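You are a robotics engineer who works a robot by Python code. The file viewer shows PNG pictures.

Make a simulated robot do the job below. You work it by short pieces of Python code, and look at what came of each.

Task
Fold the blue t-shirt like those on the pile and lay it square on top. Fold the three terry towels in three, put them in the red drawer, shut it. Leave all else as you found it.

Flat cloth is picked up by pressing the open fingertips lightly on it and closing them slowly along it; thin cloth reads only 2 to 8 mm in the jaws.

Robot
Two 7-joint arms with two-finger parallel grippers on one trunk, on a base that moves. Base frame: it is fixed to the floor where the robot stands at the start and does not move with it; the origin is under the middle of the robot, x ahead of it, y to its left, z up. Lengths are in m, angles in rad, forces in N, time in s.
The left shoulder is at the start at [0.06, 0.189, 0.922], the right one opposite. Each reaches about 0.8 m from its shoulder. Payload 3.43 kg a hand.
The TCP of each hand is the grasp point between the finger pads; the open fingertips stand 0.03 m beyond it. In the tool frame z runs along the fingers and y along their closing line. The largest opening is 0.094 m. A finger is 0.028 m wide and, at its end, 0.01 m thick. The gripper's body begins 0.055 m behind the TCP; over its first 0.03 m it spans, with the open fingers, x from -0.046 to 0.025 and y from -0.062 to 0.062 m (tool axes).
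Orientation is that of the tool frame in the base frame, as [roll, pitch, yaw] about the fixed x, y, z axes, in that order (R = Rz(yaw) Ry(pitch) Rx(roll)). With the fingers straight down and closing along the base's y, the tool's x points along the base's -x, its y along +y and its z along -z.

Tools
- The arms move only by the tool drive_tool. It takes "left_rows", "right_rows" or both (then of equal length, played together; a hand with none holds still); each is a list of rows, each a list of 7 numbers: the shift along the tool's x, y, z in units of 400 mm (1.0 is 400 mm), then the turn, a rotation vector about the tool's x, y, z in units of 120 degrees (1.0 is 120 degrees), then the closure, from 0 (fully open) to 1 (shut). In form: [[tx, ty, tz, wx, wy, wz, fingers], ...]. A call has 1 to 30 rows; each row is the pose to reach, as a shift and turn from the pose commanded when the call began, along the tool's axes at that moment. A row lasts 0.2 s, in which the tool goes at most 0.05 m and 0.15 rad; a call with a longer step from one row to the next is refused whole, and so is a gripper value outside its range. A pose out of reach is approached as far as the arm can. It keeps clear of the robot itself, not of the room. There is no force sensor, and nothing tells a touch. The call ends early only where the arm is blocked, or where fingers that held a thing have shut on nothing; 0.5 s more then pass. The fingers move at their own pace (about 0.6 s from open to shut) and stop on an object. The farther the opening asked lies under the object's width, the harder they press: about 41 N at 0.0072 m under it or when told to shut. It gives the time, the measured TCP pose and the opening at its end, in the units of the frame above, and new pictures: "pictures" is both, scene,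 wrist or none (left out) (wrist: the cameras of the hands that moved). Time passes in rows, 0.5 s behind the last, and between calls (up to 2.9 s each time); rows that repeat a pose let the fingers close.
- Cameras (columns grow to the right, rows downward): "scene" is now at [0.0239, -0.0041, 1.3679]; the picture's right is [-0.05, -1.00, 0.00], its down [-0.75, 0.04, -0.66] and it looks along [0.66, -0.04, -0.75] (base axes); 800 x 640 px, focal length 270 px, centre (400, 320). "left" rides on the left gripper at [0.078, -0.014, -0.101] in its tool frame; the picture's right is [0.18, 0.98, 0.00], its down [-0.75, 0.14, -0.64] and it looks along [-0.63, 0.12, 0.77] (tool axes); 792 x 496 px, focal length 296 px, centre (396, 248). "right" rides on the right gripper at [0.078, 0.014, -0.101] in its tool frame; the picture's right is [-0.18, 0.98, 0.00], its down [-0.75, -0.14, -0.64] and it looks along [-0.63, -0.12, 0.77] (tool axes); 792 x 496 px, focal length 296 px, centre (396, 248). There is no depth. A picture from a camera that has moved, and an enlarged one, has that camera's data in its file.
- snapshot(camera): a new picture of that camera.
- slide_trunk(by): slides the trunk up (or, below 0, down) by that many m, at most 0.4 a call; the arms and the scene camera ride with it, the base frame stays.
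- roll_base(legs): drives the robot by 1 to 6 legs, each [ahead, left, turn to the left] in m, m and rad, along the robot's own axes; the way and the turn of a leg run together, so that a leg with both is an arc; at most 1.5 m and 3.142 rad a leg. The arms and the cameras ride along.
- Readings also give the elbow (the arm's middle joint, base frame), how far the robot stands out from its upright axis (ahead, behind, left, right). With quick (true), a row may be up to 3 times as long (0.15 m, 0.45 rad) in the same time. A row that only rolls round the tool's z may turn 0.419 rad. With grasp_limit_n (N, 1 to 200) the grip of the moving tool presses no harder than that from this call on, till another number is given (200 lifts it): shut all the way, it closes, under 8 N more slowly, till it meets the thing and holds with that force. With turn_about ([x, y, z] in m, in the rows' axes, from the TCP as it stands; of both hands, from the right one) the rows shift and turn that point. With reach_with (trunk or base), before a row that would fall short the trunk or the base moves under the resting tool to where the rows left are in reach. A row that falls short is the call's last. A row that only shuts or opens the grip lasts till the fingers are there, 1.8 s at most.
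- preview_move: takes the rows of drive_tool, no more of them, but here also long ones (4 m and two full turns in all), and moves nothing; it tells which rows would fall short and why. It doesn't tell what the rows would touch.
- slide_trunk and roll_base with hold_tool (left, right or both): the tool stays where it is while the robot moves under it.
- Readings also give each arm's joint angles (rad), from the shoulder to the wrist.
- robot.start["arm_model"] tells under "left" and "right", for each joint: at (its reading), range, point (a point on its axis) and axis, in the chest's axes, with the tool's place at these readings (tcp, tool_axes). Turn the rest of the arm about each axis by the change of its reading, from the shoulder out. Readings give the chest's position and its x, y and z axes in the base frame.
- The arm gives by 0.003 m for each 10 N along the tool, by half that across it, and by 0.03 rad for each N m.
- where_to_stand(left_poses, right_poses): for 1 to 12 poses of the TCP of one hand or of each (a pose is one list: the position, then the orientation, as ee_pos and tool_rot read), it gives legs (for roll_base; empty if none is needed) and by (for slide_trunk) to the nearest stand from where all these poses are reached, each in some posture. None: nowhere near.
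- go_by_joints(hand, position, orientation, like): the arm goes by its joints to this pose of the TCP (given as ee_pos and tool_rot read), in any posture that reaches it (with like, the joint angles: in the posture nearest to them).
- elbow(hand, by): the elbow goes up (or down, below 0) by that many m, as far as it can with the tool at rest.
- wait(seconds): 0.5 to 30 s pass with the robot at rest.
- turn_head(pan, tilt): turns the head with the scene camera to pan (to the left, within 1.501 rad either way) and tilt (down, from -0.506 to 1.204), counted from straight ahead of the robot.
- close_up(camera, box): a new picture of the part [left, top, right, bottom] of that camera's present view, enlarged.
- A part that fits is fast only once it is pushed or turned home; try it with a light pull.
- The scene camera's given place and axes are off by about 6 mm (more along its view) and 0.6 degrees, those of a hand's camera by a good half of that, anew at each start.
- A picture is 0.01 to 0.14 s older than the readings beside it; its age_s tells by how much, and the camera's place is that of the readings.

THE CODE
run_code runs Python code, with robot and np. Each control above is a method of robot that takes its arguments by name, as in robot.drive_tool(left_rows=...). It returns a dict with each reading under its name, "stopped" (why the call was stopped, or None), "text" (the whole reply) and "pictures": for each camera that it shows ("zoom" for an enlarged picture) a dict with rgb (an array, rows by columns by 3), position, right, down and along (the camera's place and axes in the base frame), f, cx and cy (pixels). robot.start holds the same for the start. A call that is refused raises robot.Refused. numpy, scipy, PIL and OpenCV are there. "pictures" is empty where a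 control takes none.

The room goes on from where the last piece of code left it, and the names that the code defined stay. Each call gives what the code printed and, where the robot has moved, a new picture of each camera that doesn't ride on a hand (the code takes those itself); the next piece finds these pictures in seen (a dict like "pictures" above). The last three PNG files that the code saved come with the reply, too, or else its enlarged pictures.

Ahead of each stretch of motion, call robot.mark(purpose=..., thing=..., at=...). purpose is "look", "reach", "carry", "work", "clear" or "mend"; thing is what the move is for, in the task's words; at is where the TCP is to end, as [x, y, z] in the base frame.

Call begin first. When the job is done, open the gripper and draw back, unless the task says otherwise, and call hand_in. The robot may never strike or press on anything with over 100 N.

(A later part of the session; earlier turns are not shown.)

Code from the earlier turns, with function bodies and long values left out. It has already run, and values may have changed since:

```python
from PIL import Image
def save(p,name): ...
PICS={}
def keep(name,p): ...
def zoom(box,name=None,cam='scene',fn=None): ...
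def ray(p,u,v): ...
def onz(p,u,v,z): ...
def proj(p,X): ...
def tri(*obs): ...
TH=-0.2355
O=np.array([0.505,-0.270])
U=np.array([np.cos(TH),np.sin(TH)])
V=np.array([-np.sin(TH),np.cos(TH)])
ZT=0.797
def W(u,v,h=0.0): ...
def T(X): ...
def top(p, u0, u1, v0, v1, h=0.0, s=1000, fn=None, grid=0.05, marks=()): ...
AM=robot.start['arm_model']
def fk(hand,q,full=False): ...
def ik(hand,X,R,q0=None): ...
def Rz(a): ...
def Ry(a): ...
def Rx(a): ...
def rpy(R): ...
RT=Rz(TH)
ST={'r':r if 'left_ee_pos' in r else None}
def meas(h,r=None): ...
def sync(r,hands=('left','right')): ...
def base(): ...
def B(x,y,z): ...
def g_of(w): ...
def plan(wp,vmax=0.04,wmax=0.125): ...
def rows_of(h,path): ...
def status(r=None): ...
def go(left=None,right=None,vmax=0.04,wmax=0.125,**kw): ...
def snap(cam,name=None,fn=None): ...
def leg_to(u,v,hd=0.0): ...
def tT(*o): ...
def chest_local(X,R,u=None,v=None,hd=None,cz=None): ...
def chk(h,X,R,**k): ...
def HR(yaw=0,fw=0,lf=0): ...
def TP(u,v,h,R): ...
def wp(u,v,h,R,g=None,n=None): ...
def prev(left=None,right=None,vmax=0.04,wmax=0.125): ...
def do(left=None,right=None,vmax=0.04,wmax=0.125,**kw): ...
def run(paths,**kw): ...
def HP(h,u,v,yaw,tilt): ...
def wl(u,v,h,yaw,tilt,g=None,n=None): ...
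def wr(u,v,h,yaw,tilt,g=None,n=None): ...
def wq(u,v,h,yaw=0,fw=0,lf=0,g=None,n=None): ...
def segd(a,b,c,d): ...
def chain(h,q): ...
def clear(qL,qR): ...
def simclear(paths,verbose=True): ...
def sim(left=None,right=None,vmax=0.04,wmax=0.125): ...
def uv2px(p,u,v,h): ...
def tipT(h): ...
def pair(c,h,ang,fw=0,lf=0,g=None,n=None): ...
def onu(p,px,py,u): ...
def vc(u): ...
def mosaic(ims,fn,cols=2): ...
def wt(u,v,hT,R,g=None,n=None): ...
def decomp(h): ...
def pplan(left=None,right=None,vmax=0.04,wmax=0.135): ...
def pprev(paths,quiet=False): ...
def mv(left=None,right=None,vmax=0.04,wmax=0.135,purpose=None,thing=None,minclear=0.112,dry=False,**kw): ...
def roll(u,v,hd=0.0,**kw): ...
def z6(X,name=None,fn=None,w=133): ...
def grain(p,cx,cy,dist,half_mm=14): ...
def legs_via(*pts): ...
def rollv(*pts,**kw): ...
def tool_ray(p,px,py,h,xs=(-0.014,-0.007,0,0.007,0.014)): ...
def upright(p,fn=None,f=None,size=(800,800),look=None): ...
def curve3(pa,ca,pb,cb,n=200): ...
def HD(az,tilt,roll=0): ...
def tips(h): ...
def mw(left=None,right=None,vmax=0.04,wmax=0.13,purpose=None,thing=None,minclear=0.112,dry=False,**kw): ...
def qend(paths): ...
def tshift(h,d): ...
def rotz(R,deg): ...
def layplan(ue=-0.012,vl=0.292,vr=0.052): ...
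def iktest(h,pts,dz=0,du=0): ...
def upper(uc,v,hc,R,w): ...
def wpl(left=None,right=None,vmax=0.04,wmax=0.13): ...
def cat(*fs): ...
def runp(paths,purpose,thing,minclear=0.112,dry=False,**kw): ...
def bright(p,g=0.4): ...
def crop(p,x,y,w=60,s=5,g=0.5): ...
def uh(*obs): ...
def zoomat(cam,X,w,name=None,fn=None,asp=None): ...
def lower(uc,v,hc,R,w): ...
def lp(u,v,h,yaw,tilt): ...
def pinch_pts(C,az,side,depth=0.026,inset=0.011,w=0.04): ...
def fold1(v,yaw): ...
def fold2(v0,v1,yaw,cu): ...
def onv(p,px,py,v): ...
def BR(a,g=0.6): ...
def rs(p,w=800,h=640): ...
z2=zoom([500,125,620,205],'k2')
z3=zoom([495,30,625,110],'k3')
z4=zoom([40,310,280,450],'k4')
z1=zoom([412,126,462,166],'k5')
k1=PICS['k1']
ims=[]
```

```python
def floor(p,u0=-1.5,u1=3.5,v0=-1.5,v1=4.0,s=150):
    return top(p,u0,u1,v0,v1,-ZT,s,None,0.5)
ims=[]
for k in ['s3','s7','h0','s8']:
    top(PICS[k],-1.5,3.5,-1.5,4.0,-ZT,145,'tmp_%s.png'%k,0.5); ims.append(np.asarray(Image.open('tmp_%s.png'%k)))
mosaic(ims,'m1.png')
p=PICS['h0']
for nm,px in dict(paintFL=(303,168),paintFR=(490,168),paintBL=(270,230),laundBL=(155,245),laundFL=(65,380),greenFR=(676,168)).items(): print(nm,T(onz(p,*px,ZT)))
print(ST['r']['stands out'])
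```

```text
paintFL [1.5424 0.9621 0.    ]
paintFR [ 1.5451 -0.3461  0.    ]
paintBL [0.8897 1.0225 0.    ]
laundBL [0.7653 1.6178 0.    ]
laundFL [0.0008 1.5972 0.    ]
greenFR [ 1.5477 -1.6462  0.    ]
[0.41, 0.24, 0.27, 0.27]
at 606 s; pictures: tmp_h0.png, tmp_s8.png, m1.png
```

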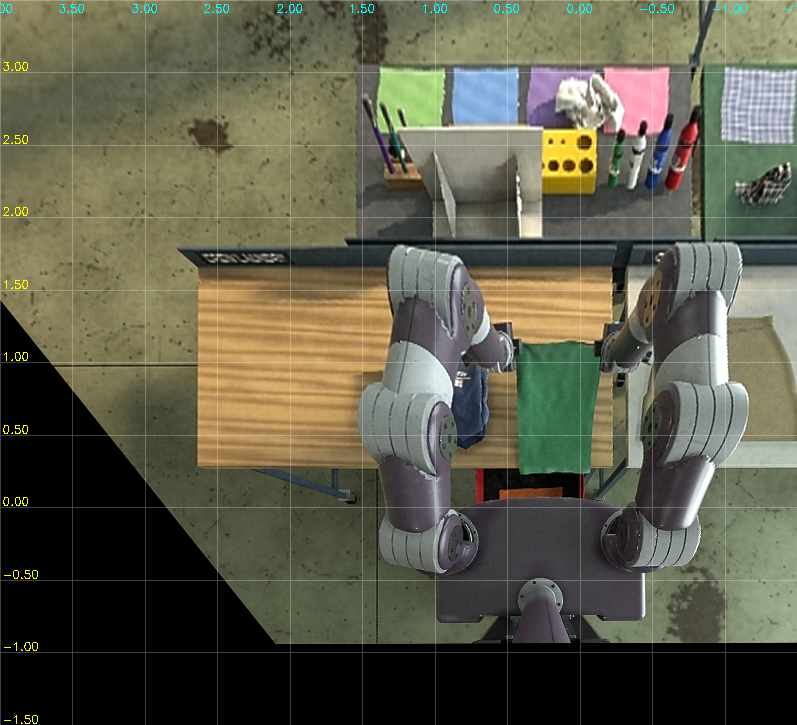

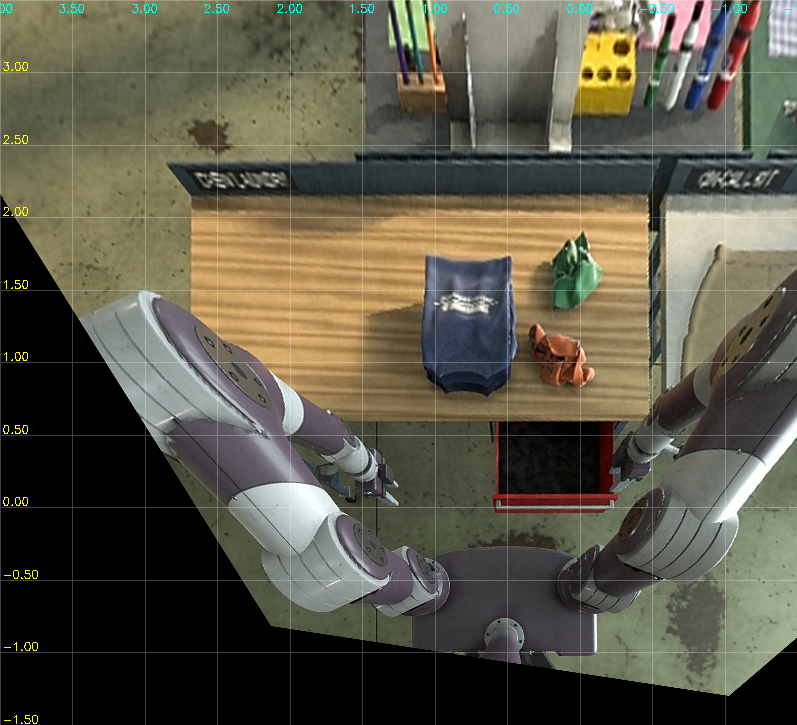

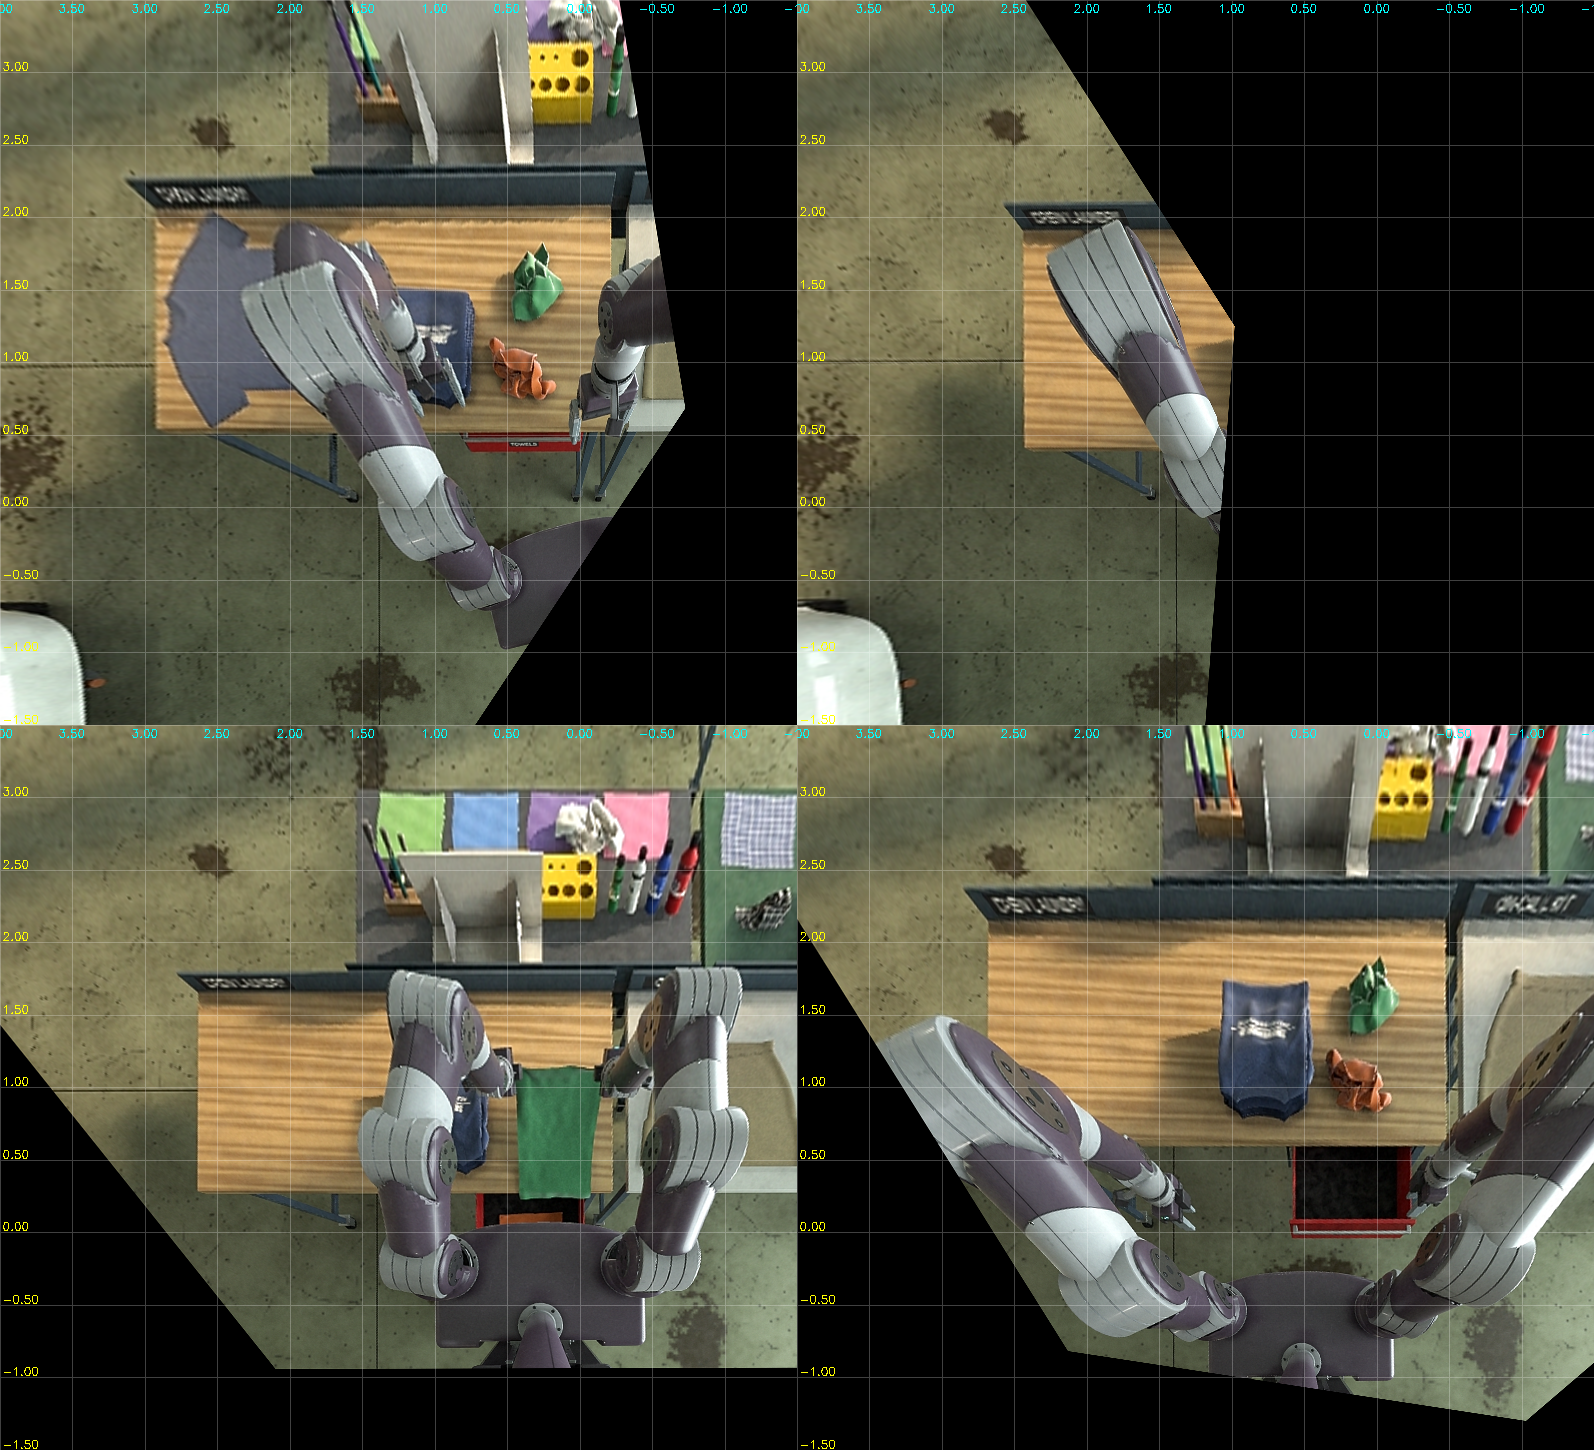

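```python
def legs_via(pts):
    b=base().copy(); out=[]
    for u,v,hd in pts:
        tgt=W(u,v)[:2]; d=Rz(-b[2])[:2,:2]@(tgt-b[:2]); a=(TH+hd-b[2]+np.pi)%(2*np.pi)-np.pi
        if abs(a)>1e-3:
            Vm=np.array([[np.sin(a),-(1-np.cos(a))],[1-np.cos(a),np.sin(a)]])/a; d=np.linalg.solve(Vm,d)
        out.append([float(d[0]),float(d[1]),float(a)]); b=np.array([tgt[0],tgt[1],b[2]+a])
    return out
lg=legs_via([(-0.61,1.60,0),(0.0,2.22,-np.pi/2),(0.9,2.22,-np.pi/2)]); print(np.round(lg,2))
robot.mark(purpose='reach',thing='white terry towel',at=[float(x) for x in W(1.38,0.1,0.1)])
r=robot.slide_trunk(by=0.12); sync(r)
r=robot.roll_base(legs=lg); sync(r); status(); print(r['text'][-300:])
p=snap('scene','w0')
z=zoom([200,120,600,440],'w0z','scene','w0z.png')
```

```text
[[-0.09  1.27  0.01]
 [-0.01  0.97 -1.57]
 [ 0.    0.9   0.  ]]
left T [0.9654 1.8714 0.1936] err [0. 0. 0.] rot err 0.000 w 0.0357 q [-0.356, 0.689, 0.78, 1.768, 0.009, -0.38, -1.215]
right T [0.7901 1.8592 0.194 ] err [0. 0. 0.] rot err 0.000 w 0.0357 q [-0.272, 0.675, 0.801, 1.758, 0.002, -0.374, -1.307]
t 622.6 base T [0.8818 2.2386] hd -1.542 chest z 1.3567 stop None
avel left (down, up): [-0.929, 0.061]
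robot x, y, heading: [1.8848, 1.7011, -1.778]
stands out: [0.41, 0.25, 0.28, 0.27]
chest position: [1.8833, 1.6993, 1.3567]
chest axes: [[-0.2053, -0.9787, -0.0017], [0.9787, -0.2053, -0.0017], [0.0014, -0.002, 1.0]]
head pan, tilt: [0.0, 1.002]
cut short: leg 2
at 623 s; pictures: scene, w0z.png
```

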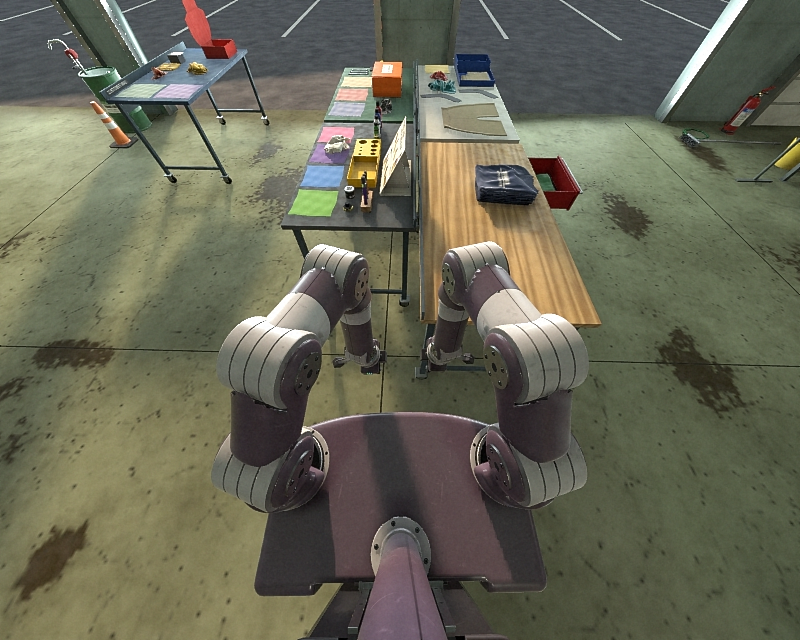

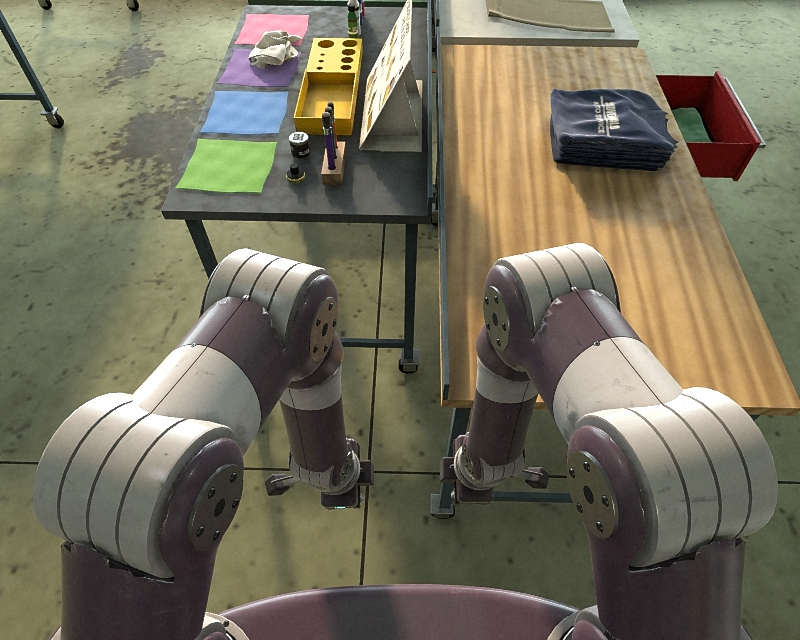

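```python
print(r['text']); print({k:v for k,v in r.items() if 'short' in k or 'bump' in k})
z=zoom([305,120,375,176],'w0a'); z2=zoom([470,140,590,236],'w0b')
mosaic([z['rgb'],z2['rgb']],'m1.png')
```

```text
time: 622.6
left_ee_pos: [1.8804, 1.3245, 0.9906]
left_tool_rot: [2.876, 0.099, -0.211]
left_width: 0.0357
left_joint angles: [-0.356, 0.689, 0.78, 1.768, 0.009, -0.38, -1.215]
left_elbow: [1.9141, 1.383, 1.4608]
right_ee_pos: [1.7071, 1.3535, 0.991]
right_tool_rot: [-2.871, 0.07, 2.951]
right_width: 0.0357
right_joint angles: [-0.272, 0.675, 0.801, 1.758, 0.002, -0.374, -1.307]
right_elbow: [1.702, 1.422, 1.461]
trunk travel left (down, up): [-0.929, 0.061]
robot x, y, heading: [1.8848, 1.7011, -1.778]
stands out: [0.41, 0.25, 0.28, 0.27]
chest position: [1.8833, 1.6993, 1.3567]
chest axes: [[-0.2053, -0.9787, -0.0017], [0.9787, -0.2053, -0.0017], [0.0014, -0.002, 1.0]]
head pan, tilt: [0.0, 1.002]
cut short: leg 2
{'cut short': 'leg 2'}
at 623 s; pictures: m1.png
```

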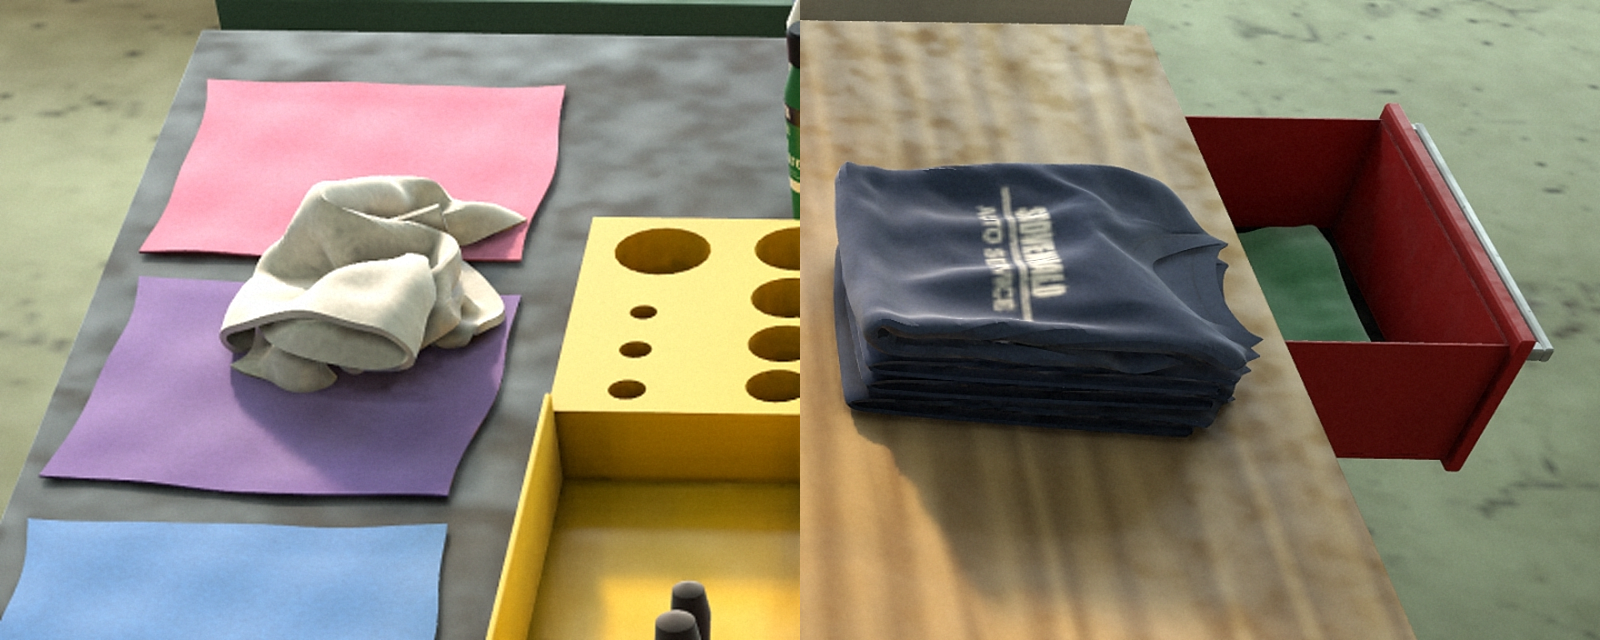

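```python
lg=legs_via([(1.68,1.88,-3*np.pi/4),(2.0,1.1,-np.pi),(1.92,0.14,-np.pi)]); print(np.round(lg,2))
robot.mark(purpose='reach',thing='white terry towel',at=[float(x) for x in W(1.38,0.1,0.1)])
r=robot.roll_base(legs=lg); sync(r); status(); print(r.get('cut short'))
p=snap('scene','w1')
z=zoomat('scene',W(1.36,0.09,0.03),140,'w1z','w1z.png')
pl=snap('left','w1l'); pr=snap('right','w1r')
mosaic([pl['rgb'],pr['rgb']],'w1w.png')
```

```text
[[ 0.04  0.9  -0.81]
 [ 0.    0.87 -0.79]
 [ 0.08  0.96  0.  ]]
left T [1.5111 0.0558 0.1937] err [0. 0. 0.] rot err 0.000 w 0.0357 q [-0.356, 0.689, 0.78, 1.768, 0.009, -0.38, -1.215]
right T [1.5077 0.2316 0.1938] err [0. 0. 0.] rot err 0.000 w 0.0357 q [-0.272, 0.675, 0.801, 1.758, 0.0, -0.374, -1.306]
t 636.3 base T [1.8833 0.1197] hd 3.124 chest z 1.3567 stop None
leg 1, 2
at 636 s; pictures: scene, w1z.png, w1w.png
```

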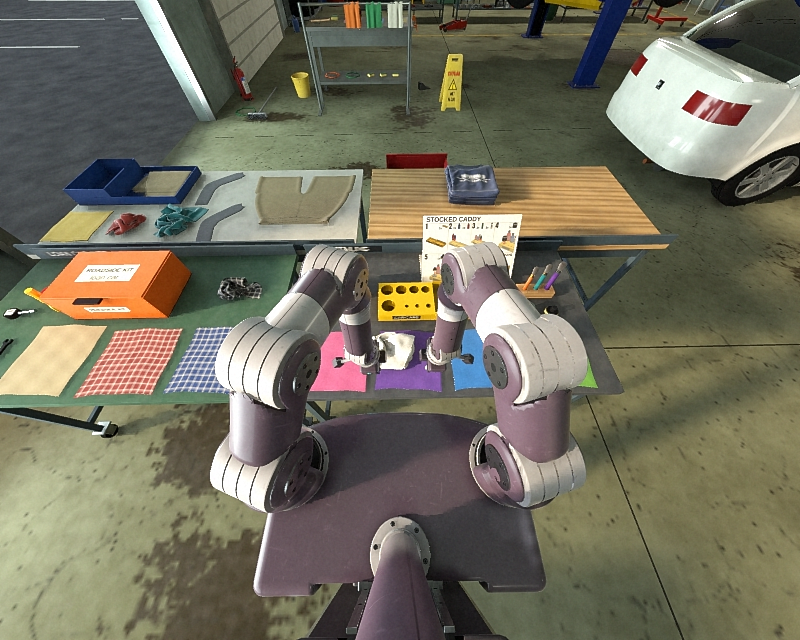

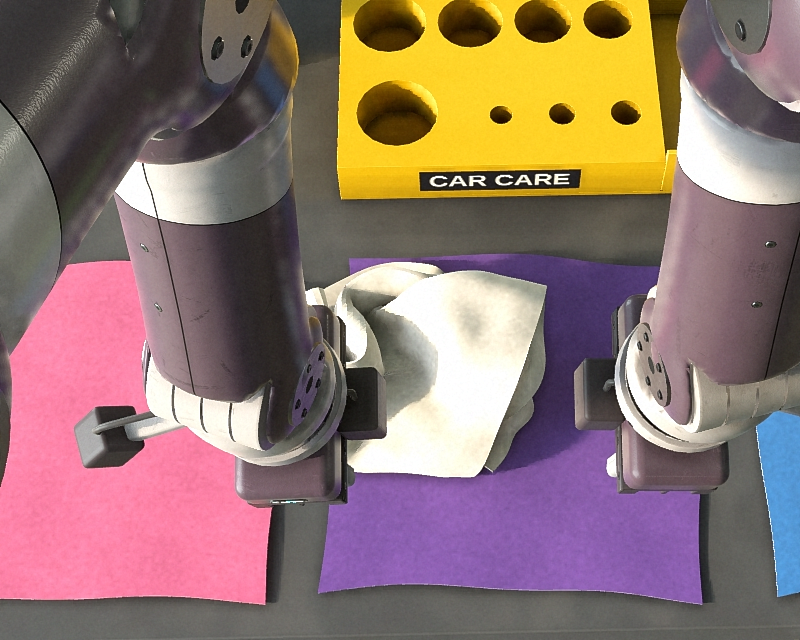

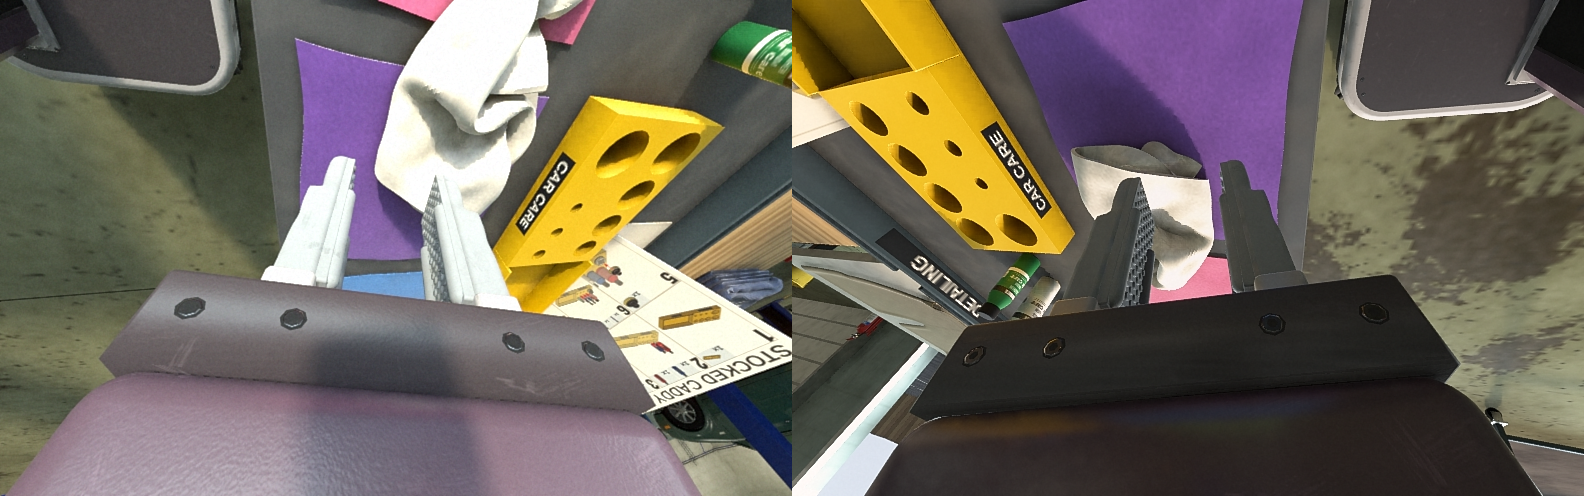

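```python
z=zoom([285,0,435,120],'w1a'); z2=zoom([330,0,410,64],'w1b')
mosaic([z['rgb'],z2['rgb']],'m1.png')
z=zoom([410,205,530,301],'w1c'); 
pl=zoom([330,0,630,240],'w1lz','left'); pr=zoom([240,110,480,302],'w1rz','right')
mosaic([rs(pl),rs(pr)],'m2.png')
```

```text
at 636 s; pictures: m1.png, m2.png
```

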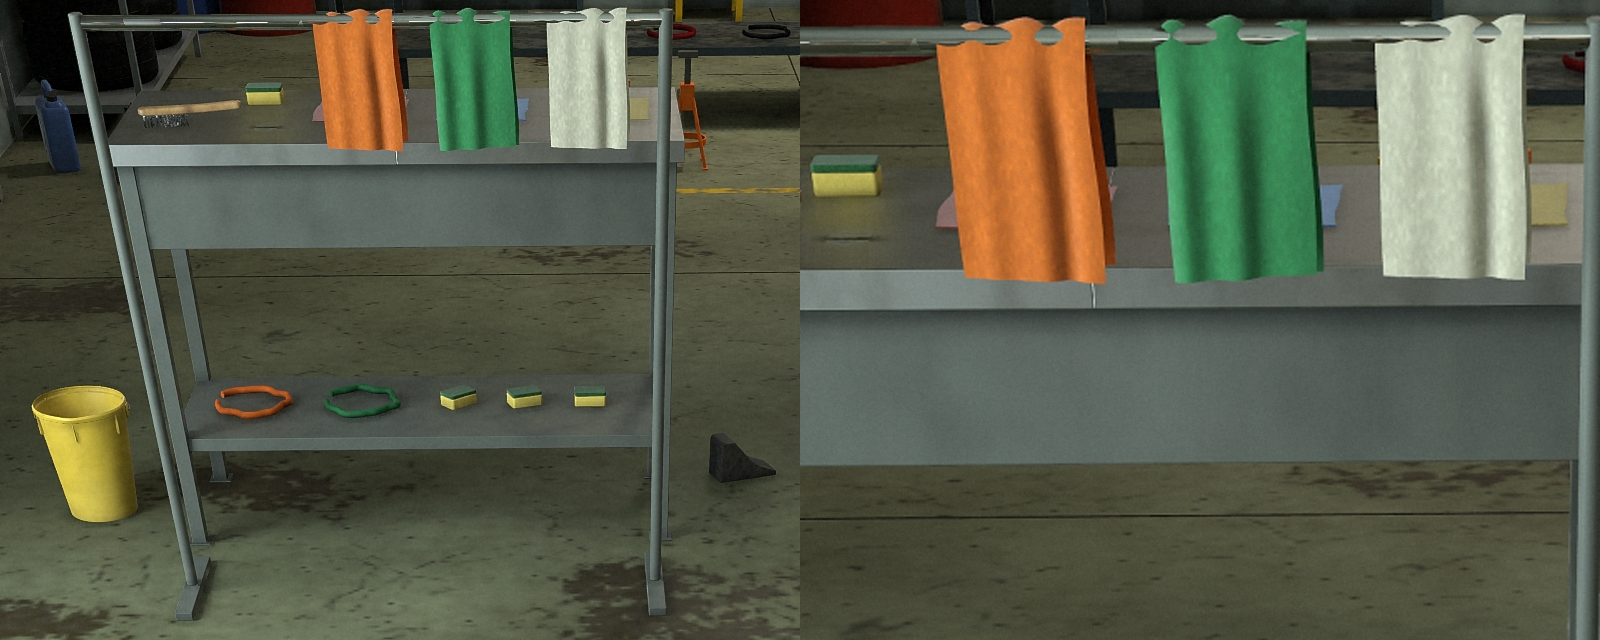

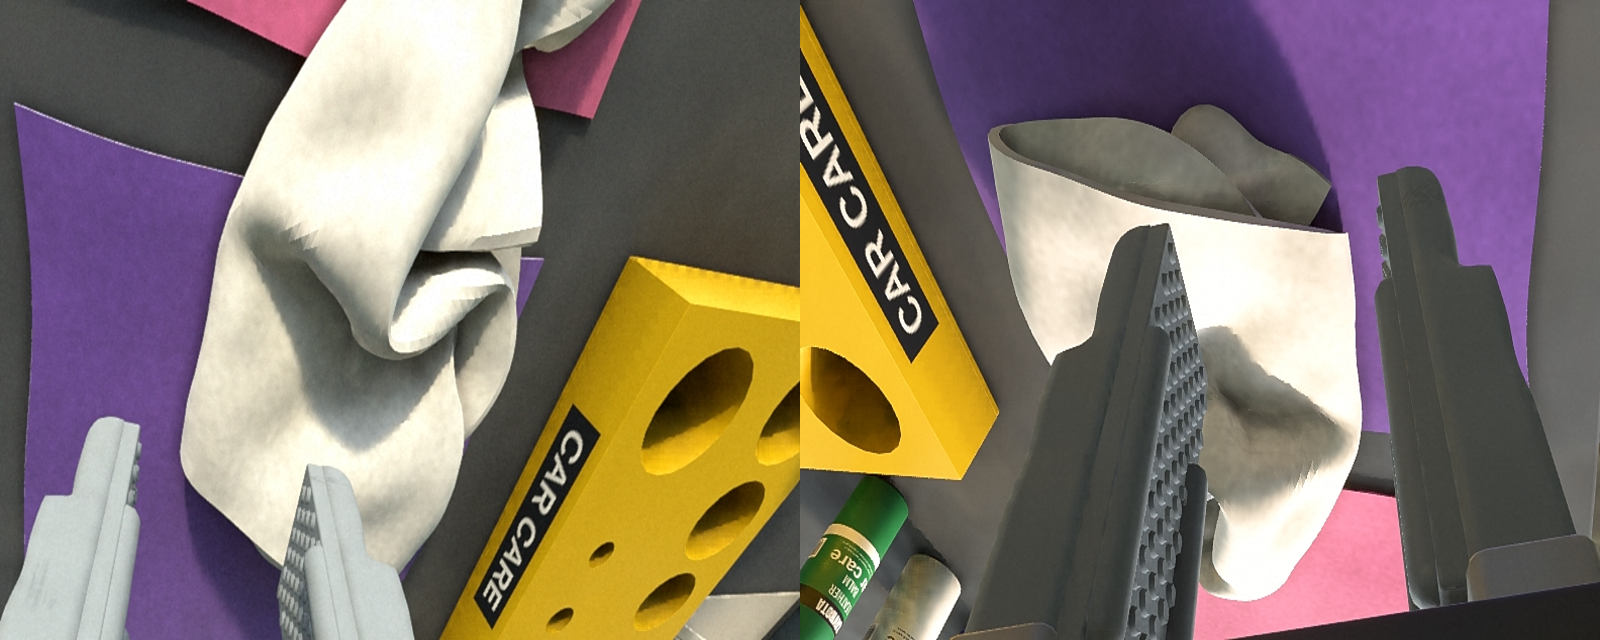

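```python
a=zoom([340,120,440,200],'w2r','right'); b=zoom([450,0,600,120],'w2l','left'); c=zoomat('scene',W(1.39,0.15,0.03),60,'w2z'); d=zoom([440,60,570,164],'w2l2','left')
mosaic([BR(dict(a,rgb=rs(a)),0.7),rs(b),rs(c),rs(d)],'m1.png')
for k in ['w2r','w2l','w2z','w2l2']: print(k,PICS[k]['rgb'].shape)
```

```text
w2r (496, 792, 3)
w2l (496, 792, 3)
w2z (640, 800, 3)
w2l2 (496, 792, 3)
at 636 s; pictures: m1.png
```

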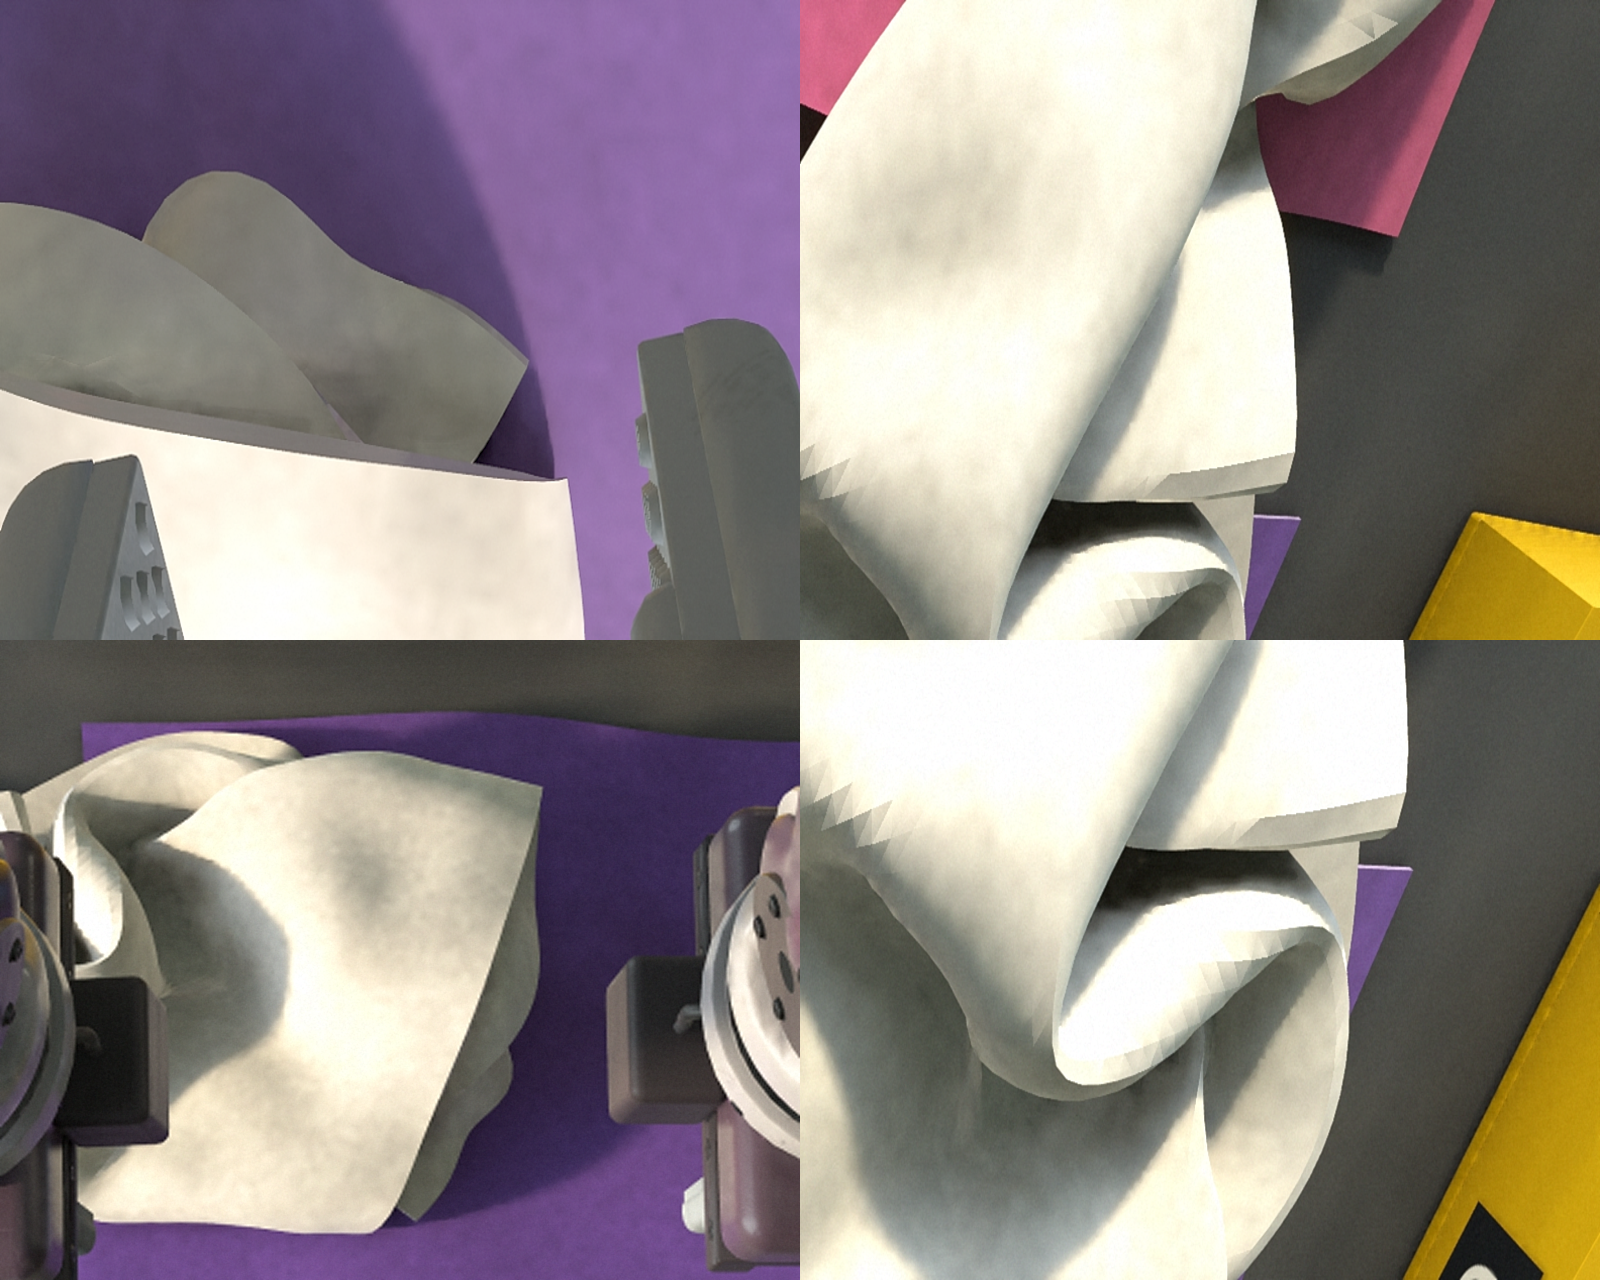

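```python
print('far corner',tT((PICS['k5'],668,443),(PICS['w0a'],527,217)))
print('near corner',tT((PICS['w2r'],528*792/800,362*496/640),(PICS['w2z'],416,578)))
print('flap far end',tT((PICS['w1rz'],195*792/800,130*496/640),(PICS['w2z'],542,147)))
print('flap near end',tT((PICS['w2r'],568*792/800,480*496/640),(PICS['w2z'],385,583)))
print('purple near-left',tT((PICS['w1lz'],15*792/800,103*496/640),(PICS['w1z'],318,594)))
print('pink corner',tT((PICS['w2l'],598*792/800,237*496/640),(PICS['w0a'],521,260)))
print('bottle',T(onz(PICS['k1'],473,420,ZT)),'caddy',T(onz(PICS['w1z'],340,198,ZT)))
p=PICS['w1l']; print(proj(p,W(1.29,-0.02,0.01)))
c=zoomat('scene',W(1.33,0.0,0.03),90,'w3z')
d=zoom([400,0,640,150],'w3l','left')
mosaic([rs(c),rs(d,800,500).tolist() and np.vstack([rs(d,800,500),np.zeros((140,800,3),np.uint8)])],'m1.png')
```

```text
far corner (array([ 1.3164, -0.0261, -0.0019]), [0.0062, 0.0062])
near corner (array([ 1.4556,  0.1515, -0.0063]), [0.0001, 0.0001])
flap far end (array([1.3234, 0.1948, 0.0193]), [0.0016, 0.0016])
flap near end (array([1.4642, 0.1421, 0.0096]), [0.0005, 0.0005])
purple near-left (array([1.5455, 0.0329, 0.0042]), [0.0025, 0.0025])
pink corner (array([1.3118, 0.0061, 0.0007]), [0.0105, 0.0105])
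bottle [1.0816 0.0014 0.    ] caddy [ 1.2345  0.0413 -0.    ]
[602.5645  18.6683]
at 636 s; pictures: m1.png
```

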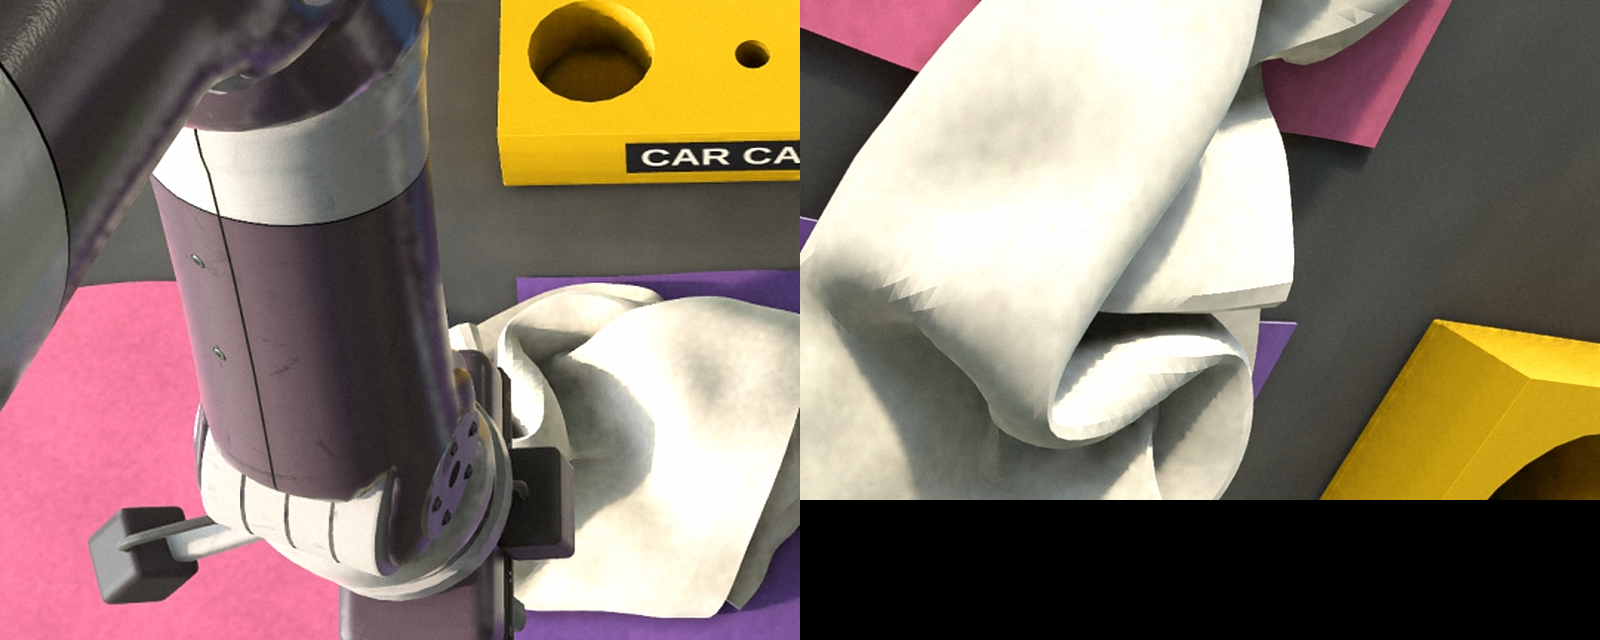

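```python
FR={1:(O.copy(),U.copy(),V.copy(),TH,RT.copy())}
FR[2]=(W(1.557,0.12)[:len(O)].copy(),-U,-V,TH+np.pi,Rz(np.pi)@RT)
def set_frame(k):
    global O,U,V,TH,RT
    O,U,V,TH,RT=FR[k]
set_frame(2); status(); print(decomp('left'),decomp('right'))
```

```text
left T [0.0459 0.0642 0.1937] err [0. 0. 0.] rot err 0.000 w 0.0357 q [-0.356, 0.689, 0.78, 1.768, 0.009, -0.38, -1.215]
right T [ 0.0493 -0.1116  0.1938] err [0. 0. 0.] rot err 0.000 w 0.0357 q [-0.272, 0.675, 0.801, 1.758, 0.0, -0.374, -1.306]
t 636.3 base T [-0.3263  0.0003] hd -0.018 chest z 1.3567 stop None
(array([  0.0537,   0.0612,   0.1604, -90.72  ,  16.1564,   0.617 ]), array([-0.0039,  0.0027,  0.0014])) (array([ 0.0573, -0.1095,  0.1605, 89.3224, 16.043 ,  0.617 ]), array([-0.004 , -0.    ,  0.0012]))
at 636 s; pictures: none, as the robot has not moved
```

```python
mv(left=[(0.21,0.145,0.105,-90,15,0.04)],purpose='reach',thing='white terry towel')
pl=snap('left','w4l'); a=zoom([250,20,590,233],'w4lz','left')
mosaic([pl['rgb'],a['rgb']],'m1.png')
c=zoomat('scene',W(0.2,0.08,0.03),110,'w4z','w4z.png')
```

```text
rows 5 clearance 0.191
left T [0.203  0.1472 0.1385] err [-1.  -1.3  0. ] rot err 0.003 w 0.0388 q [-0.063, 1.216, 0.312, 1.36, -0.136, -0.014, -1.351]
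right T [ 0.0496 -0.1098  0.1939] err [-0.7 -1.7  0.1] rot err 0.000 w 0.0357 q [-0.274, 0.668, 0.834, 1.728, 0.002, -0.372, -1.307]
t 638.5 base T [-0.3264  0.0004] hd -0.018 chest z 1.3605 stop None
at 639 s; pictures: scene, m1.png, w4z.png
```

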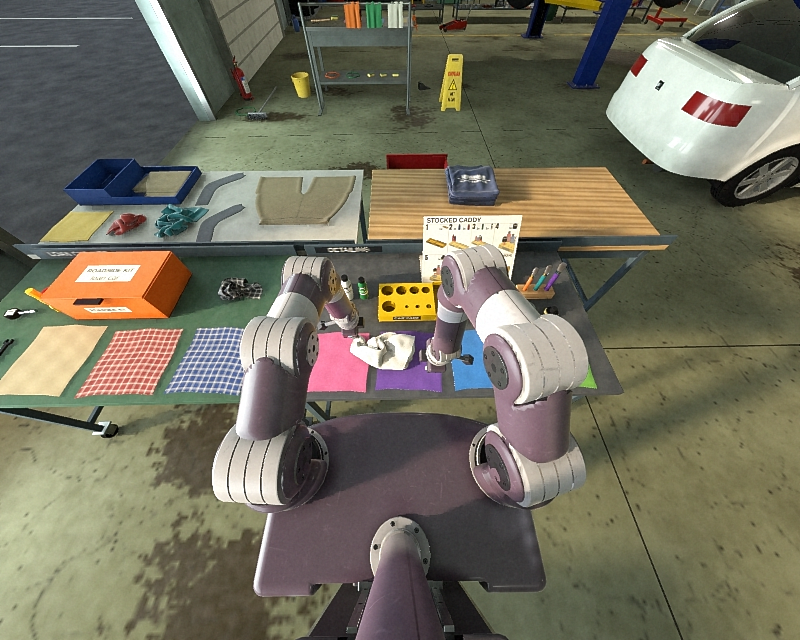

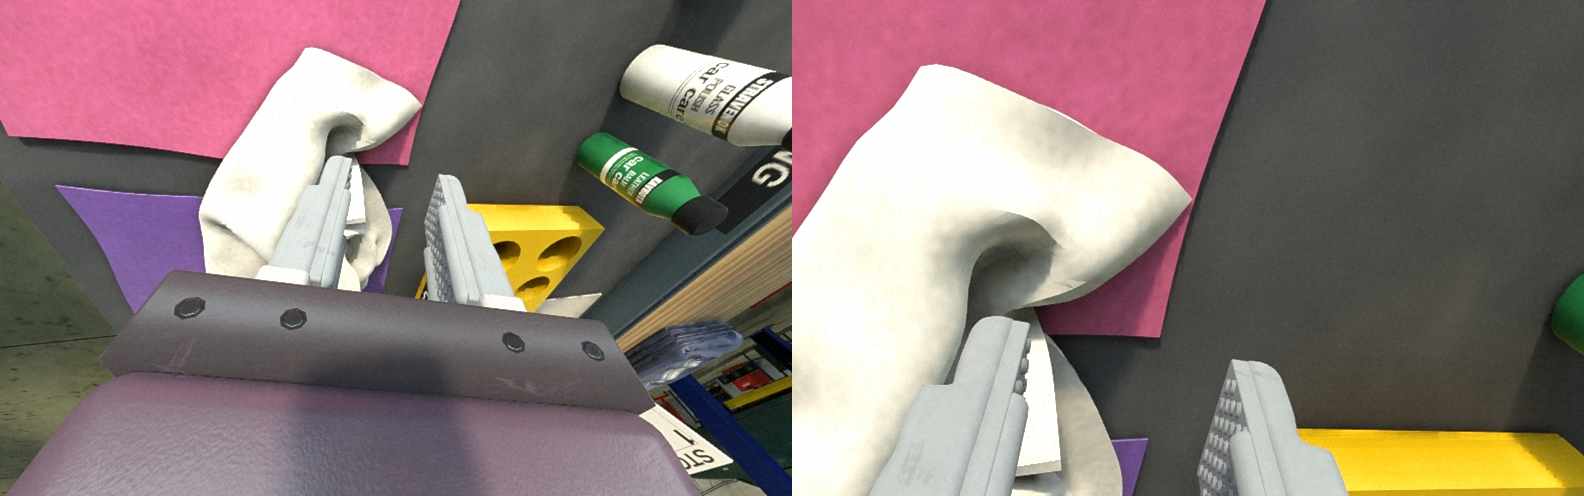

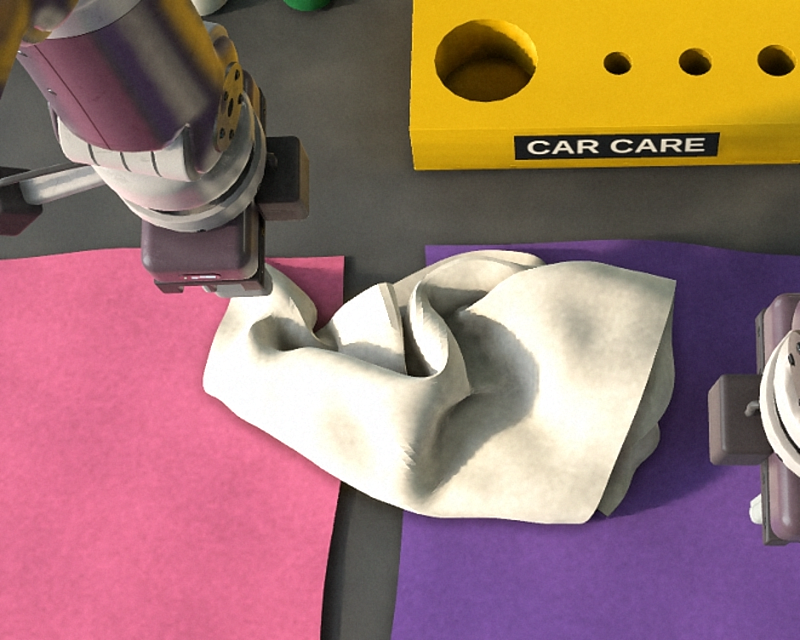

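```python
a=PICS['w4lz']; c=PICS['w4z']
pc,e=tT((a,368,337),(c,344,256)); print('pink corner',pc,e)
print('purple corner',tT((a,355,439),(c,426,246)))
print('left bend',tT((a,135,65),(c,204,385)))
print('inner edge low',tT((a,243,307),(c,314,333)), tT((a,243,307),(PICS['w2l'],456*792/800,97*496/640)))
print('inner edge 2',tT((a,290,296),(PICS['w2l'],512*792/800,103*496/640)))
print('flap2 corner',tT((a,268,470),(c,390,283)))
for h in (0.003,0.008,0.013): print('tip',T(onz(a,400,200,ZT+h)))
for k,px in (('k5',(535,452)),('w0a',(521,260))): print(k,T(onz(PICS[k],*px,ZT+pc[2])))
for k,px in (('k5',(668,443)),('w0a',(527,217))): print(k,[T(onz(PICS[k],*px,ZT+h)) for h in (0.003,0.01)])
b=zoom([310,60,440,165],'w4lz2','left')
im=np.asarray(b['rgb']).astype(float); im=np.clip((im-120)*1.9,0,255)
k=np.asarray(PICS['k5']['rgb'])[250:500,480:760]; k=np.asarray(Image.fromarray(k.astype(np.uint8)).resize((792,496),Image.LANCZOS))
mosaic([im.astype(np.uint8),k],'m1.png')
```

```text
pink corner [0.2554 0.1169 0.0096] [0.0014, 0.0014]
purple corner (array([0.2617, 0.0697, 0.0074]), [0.002, 0.002])
left bend (array([0.1726, 0.1904, 0.0154]), [0.0006, 0.0006])
inner edge low (array([0.2045, 0.13  , 0.0172]), [0.0013, 0.0013]) (array([0.2051, 0.129 , 0.0112]), [0.0028, 0.0028])
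inner edge 2 (array([0.2228, 0.1303, 0.0044]), [0.002, 0.002])
flap2 corner (array([0.2148, 0.0862, 0.0494]), [0.0016, 0.0016])
tip [0.2567 0.1635 0.003 ]
tip [0.2546 0.1649 0.008 ]
tip [0.2526 0.1663 0.013 ]
k5 [0.284  0.0844 0.0096]
w0a [0.2444 0.0766 0.0096]
k5 [array([0.264, 0.14 , 0.003]), array([0.2785, 0.1372, 0.01  ])]
w0a [array([0.2381, 0.1494, 0.003 ]), array([0.2411, 0.1335, 0.01  ])]
at 639 s; pictures: m1.png
```

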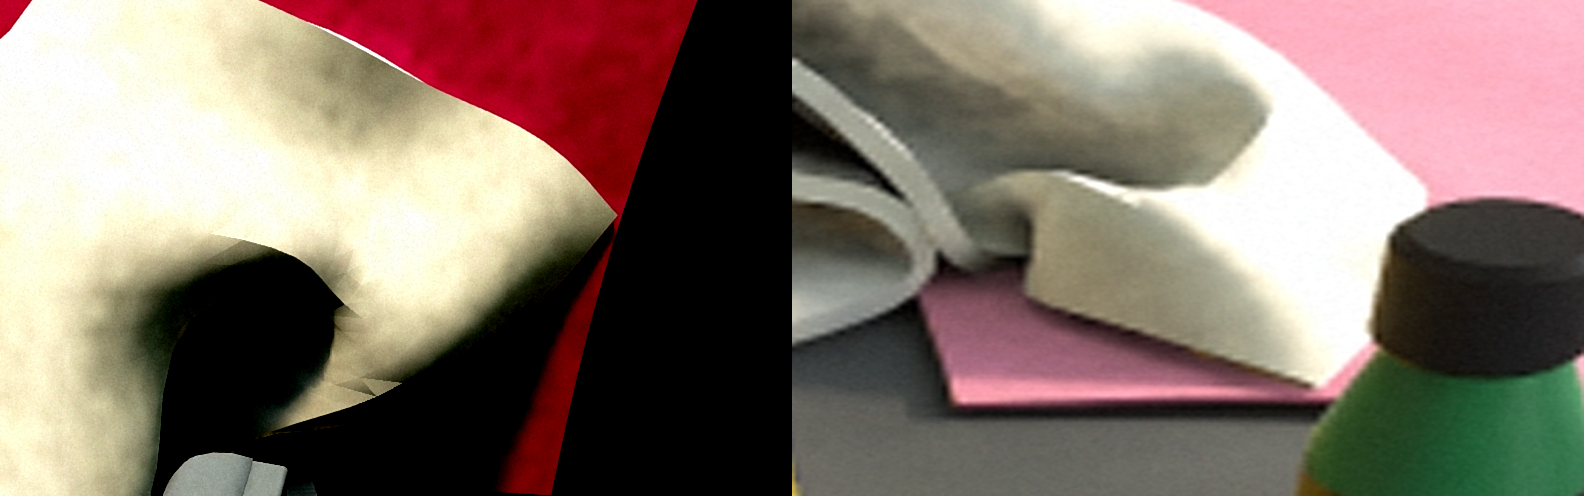

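```python
a=PICS['w4lz']
print([np.round(T(onz(a,*p,ZT+0.010))[:2],3) for p in [(372,165),(330,140),(250,107),(355,245),(320,272)]])
print([np.round(T(onz(a,*p,ZT+h))[:2],3) for p,h in [((360,212),0.02),((320,228),0.028),((275,245),0.035)]])
print(AM['left']['range'])
mv(left=[(0.236,0.158,0.055,20,10,0.062)],purpose='reach',thing='white terry towel')
pl=snap('left','w5l'); a=zoom([250,60,590,273],'w5lz','left')
mosaic([pl['rgb'],a['rgb']],'m1.png')
```

```text
[array([0.242, 0.174]), array([0.228, 0.179]), array([0.203, 0.185]), array([0.242, 0.15 ]), array([0.232, 0.14 ])]
[array([0.238, 0.163]), array([0.224, 0.16 ]), array([0.209, 0.156])]
[[-2.25147, 2.25147], [-0.31416, 2.70526], [-0.45379, 1.65806], [0.03491, 2.56563], [-2.86234, 2.86234], [-2.00713, 0.95993], [-3.00197, 3.00197]]
rows 15 clearance 0.28
left T [0.2311 0.1588 0.0888] err [-0.5 -0.4 -0.2] rot err 0.006 w 0.0604 q [-0.035, 1.566, 0.014, 1.162, 0.007, 0.22, 0.401]
right T [ 0.0497 -0.1096  0.1938] err [-0.8 -1.8  0. ] rot err 0.000 w 0.0357 q [-0.274, 0.66, 0.846, 1.721, 0.002, -0.367, -1.307]
t 642.0 base T [-0.3264  0.0004] hd -0.018 chest z 1.3597 stop None
at 642 s; pictures: scene, m1.png
```

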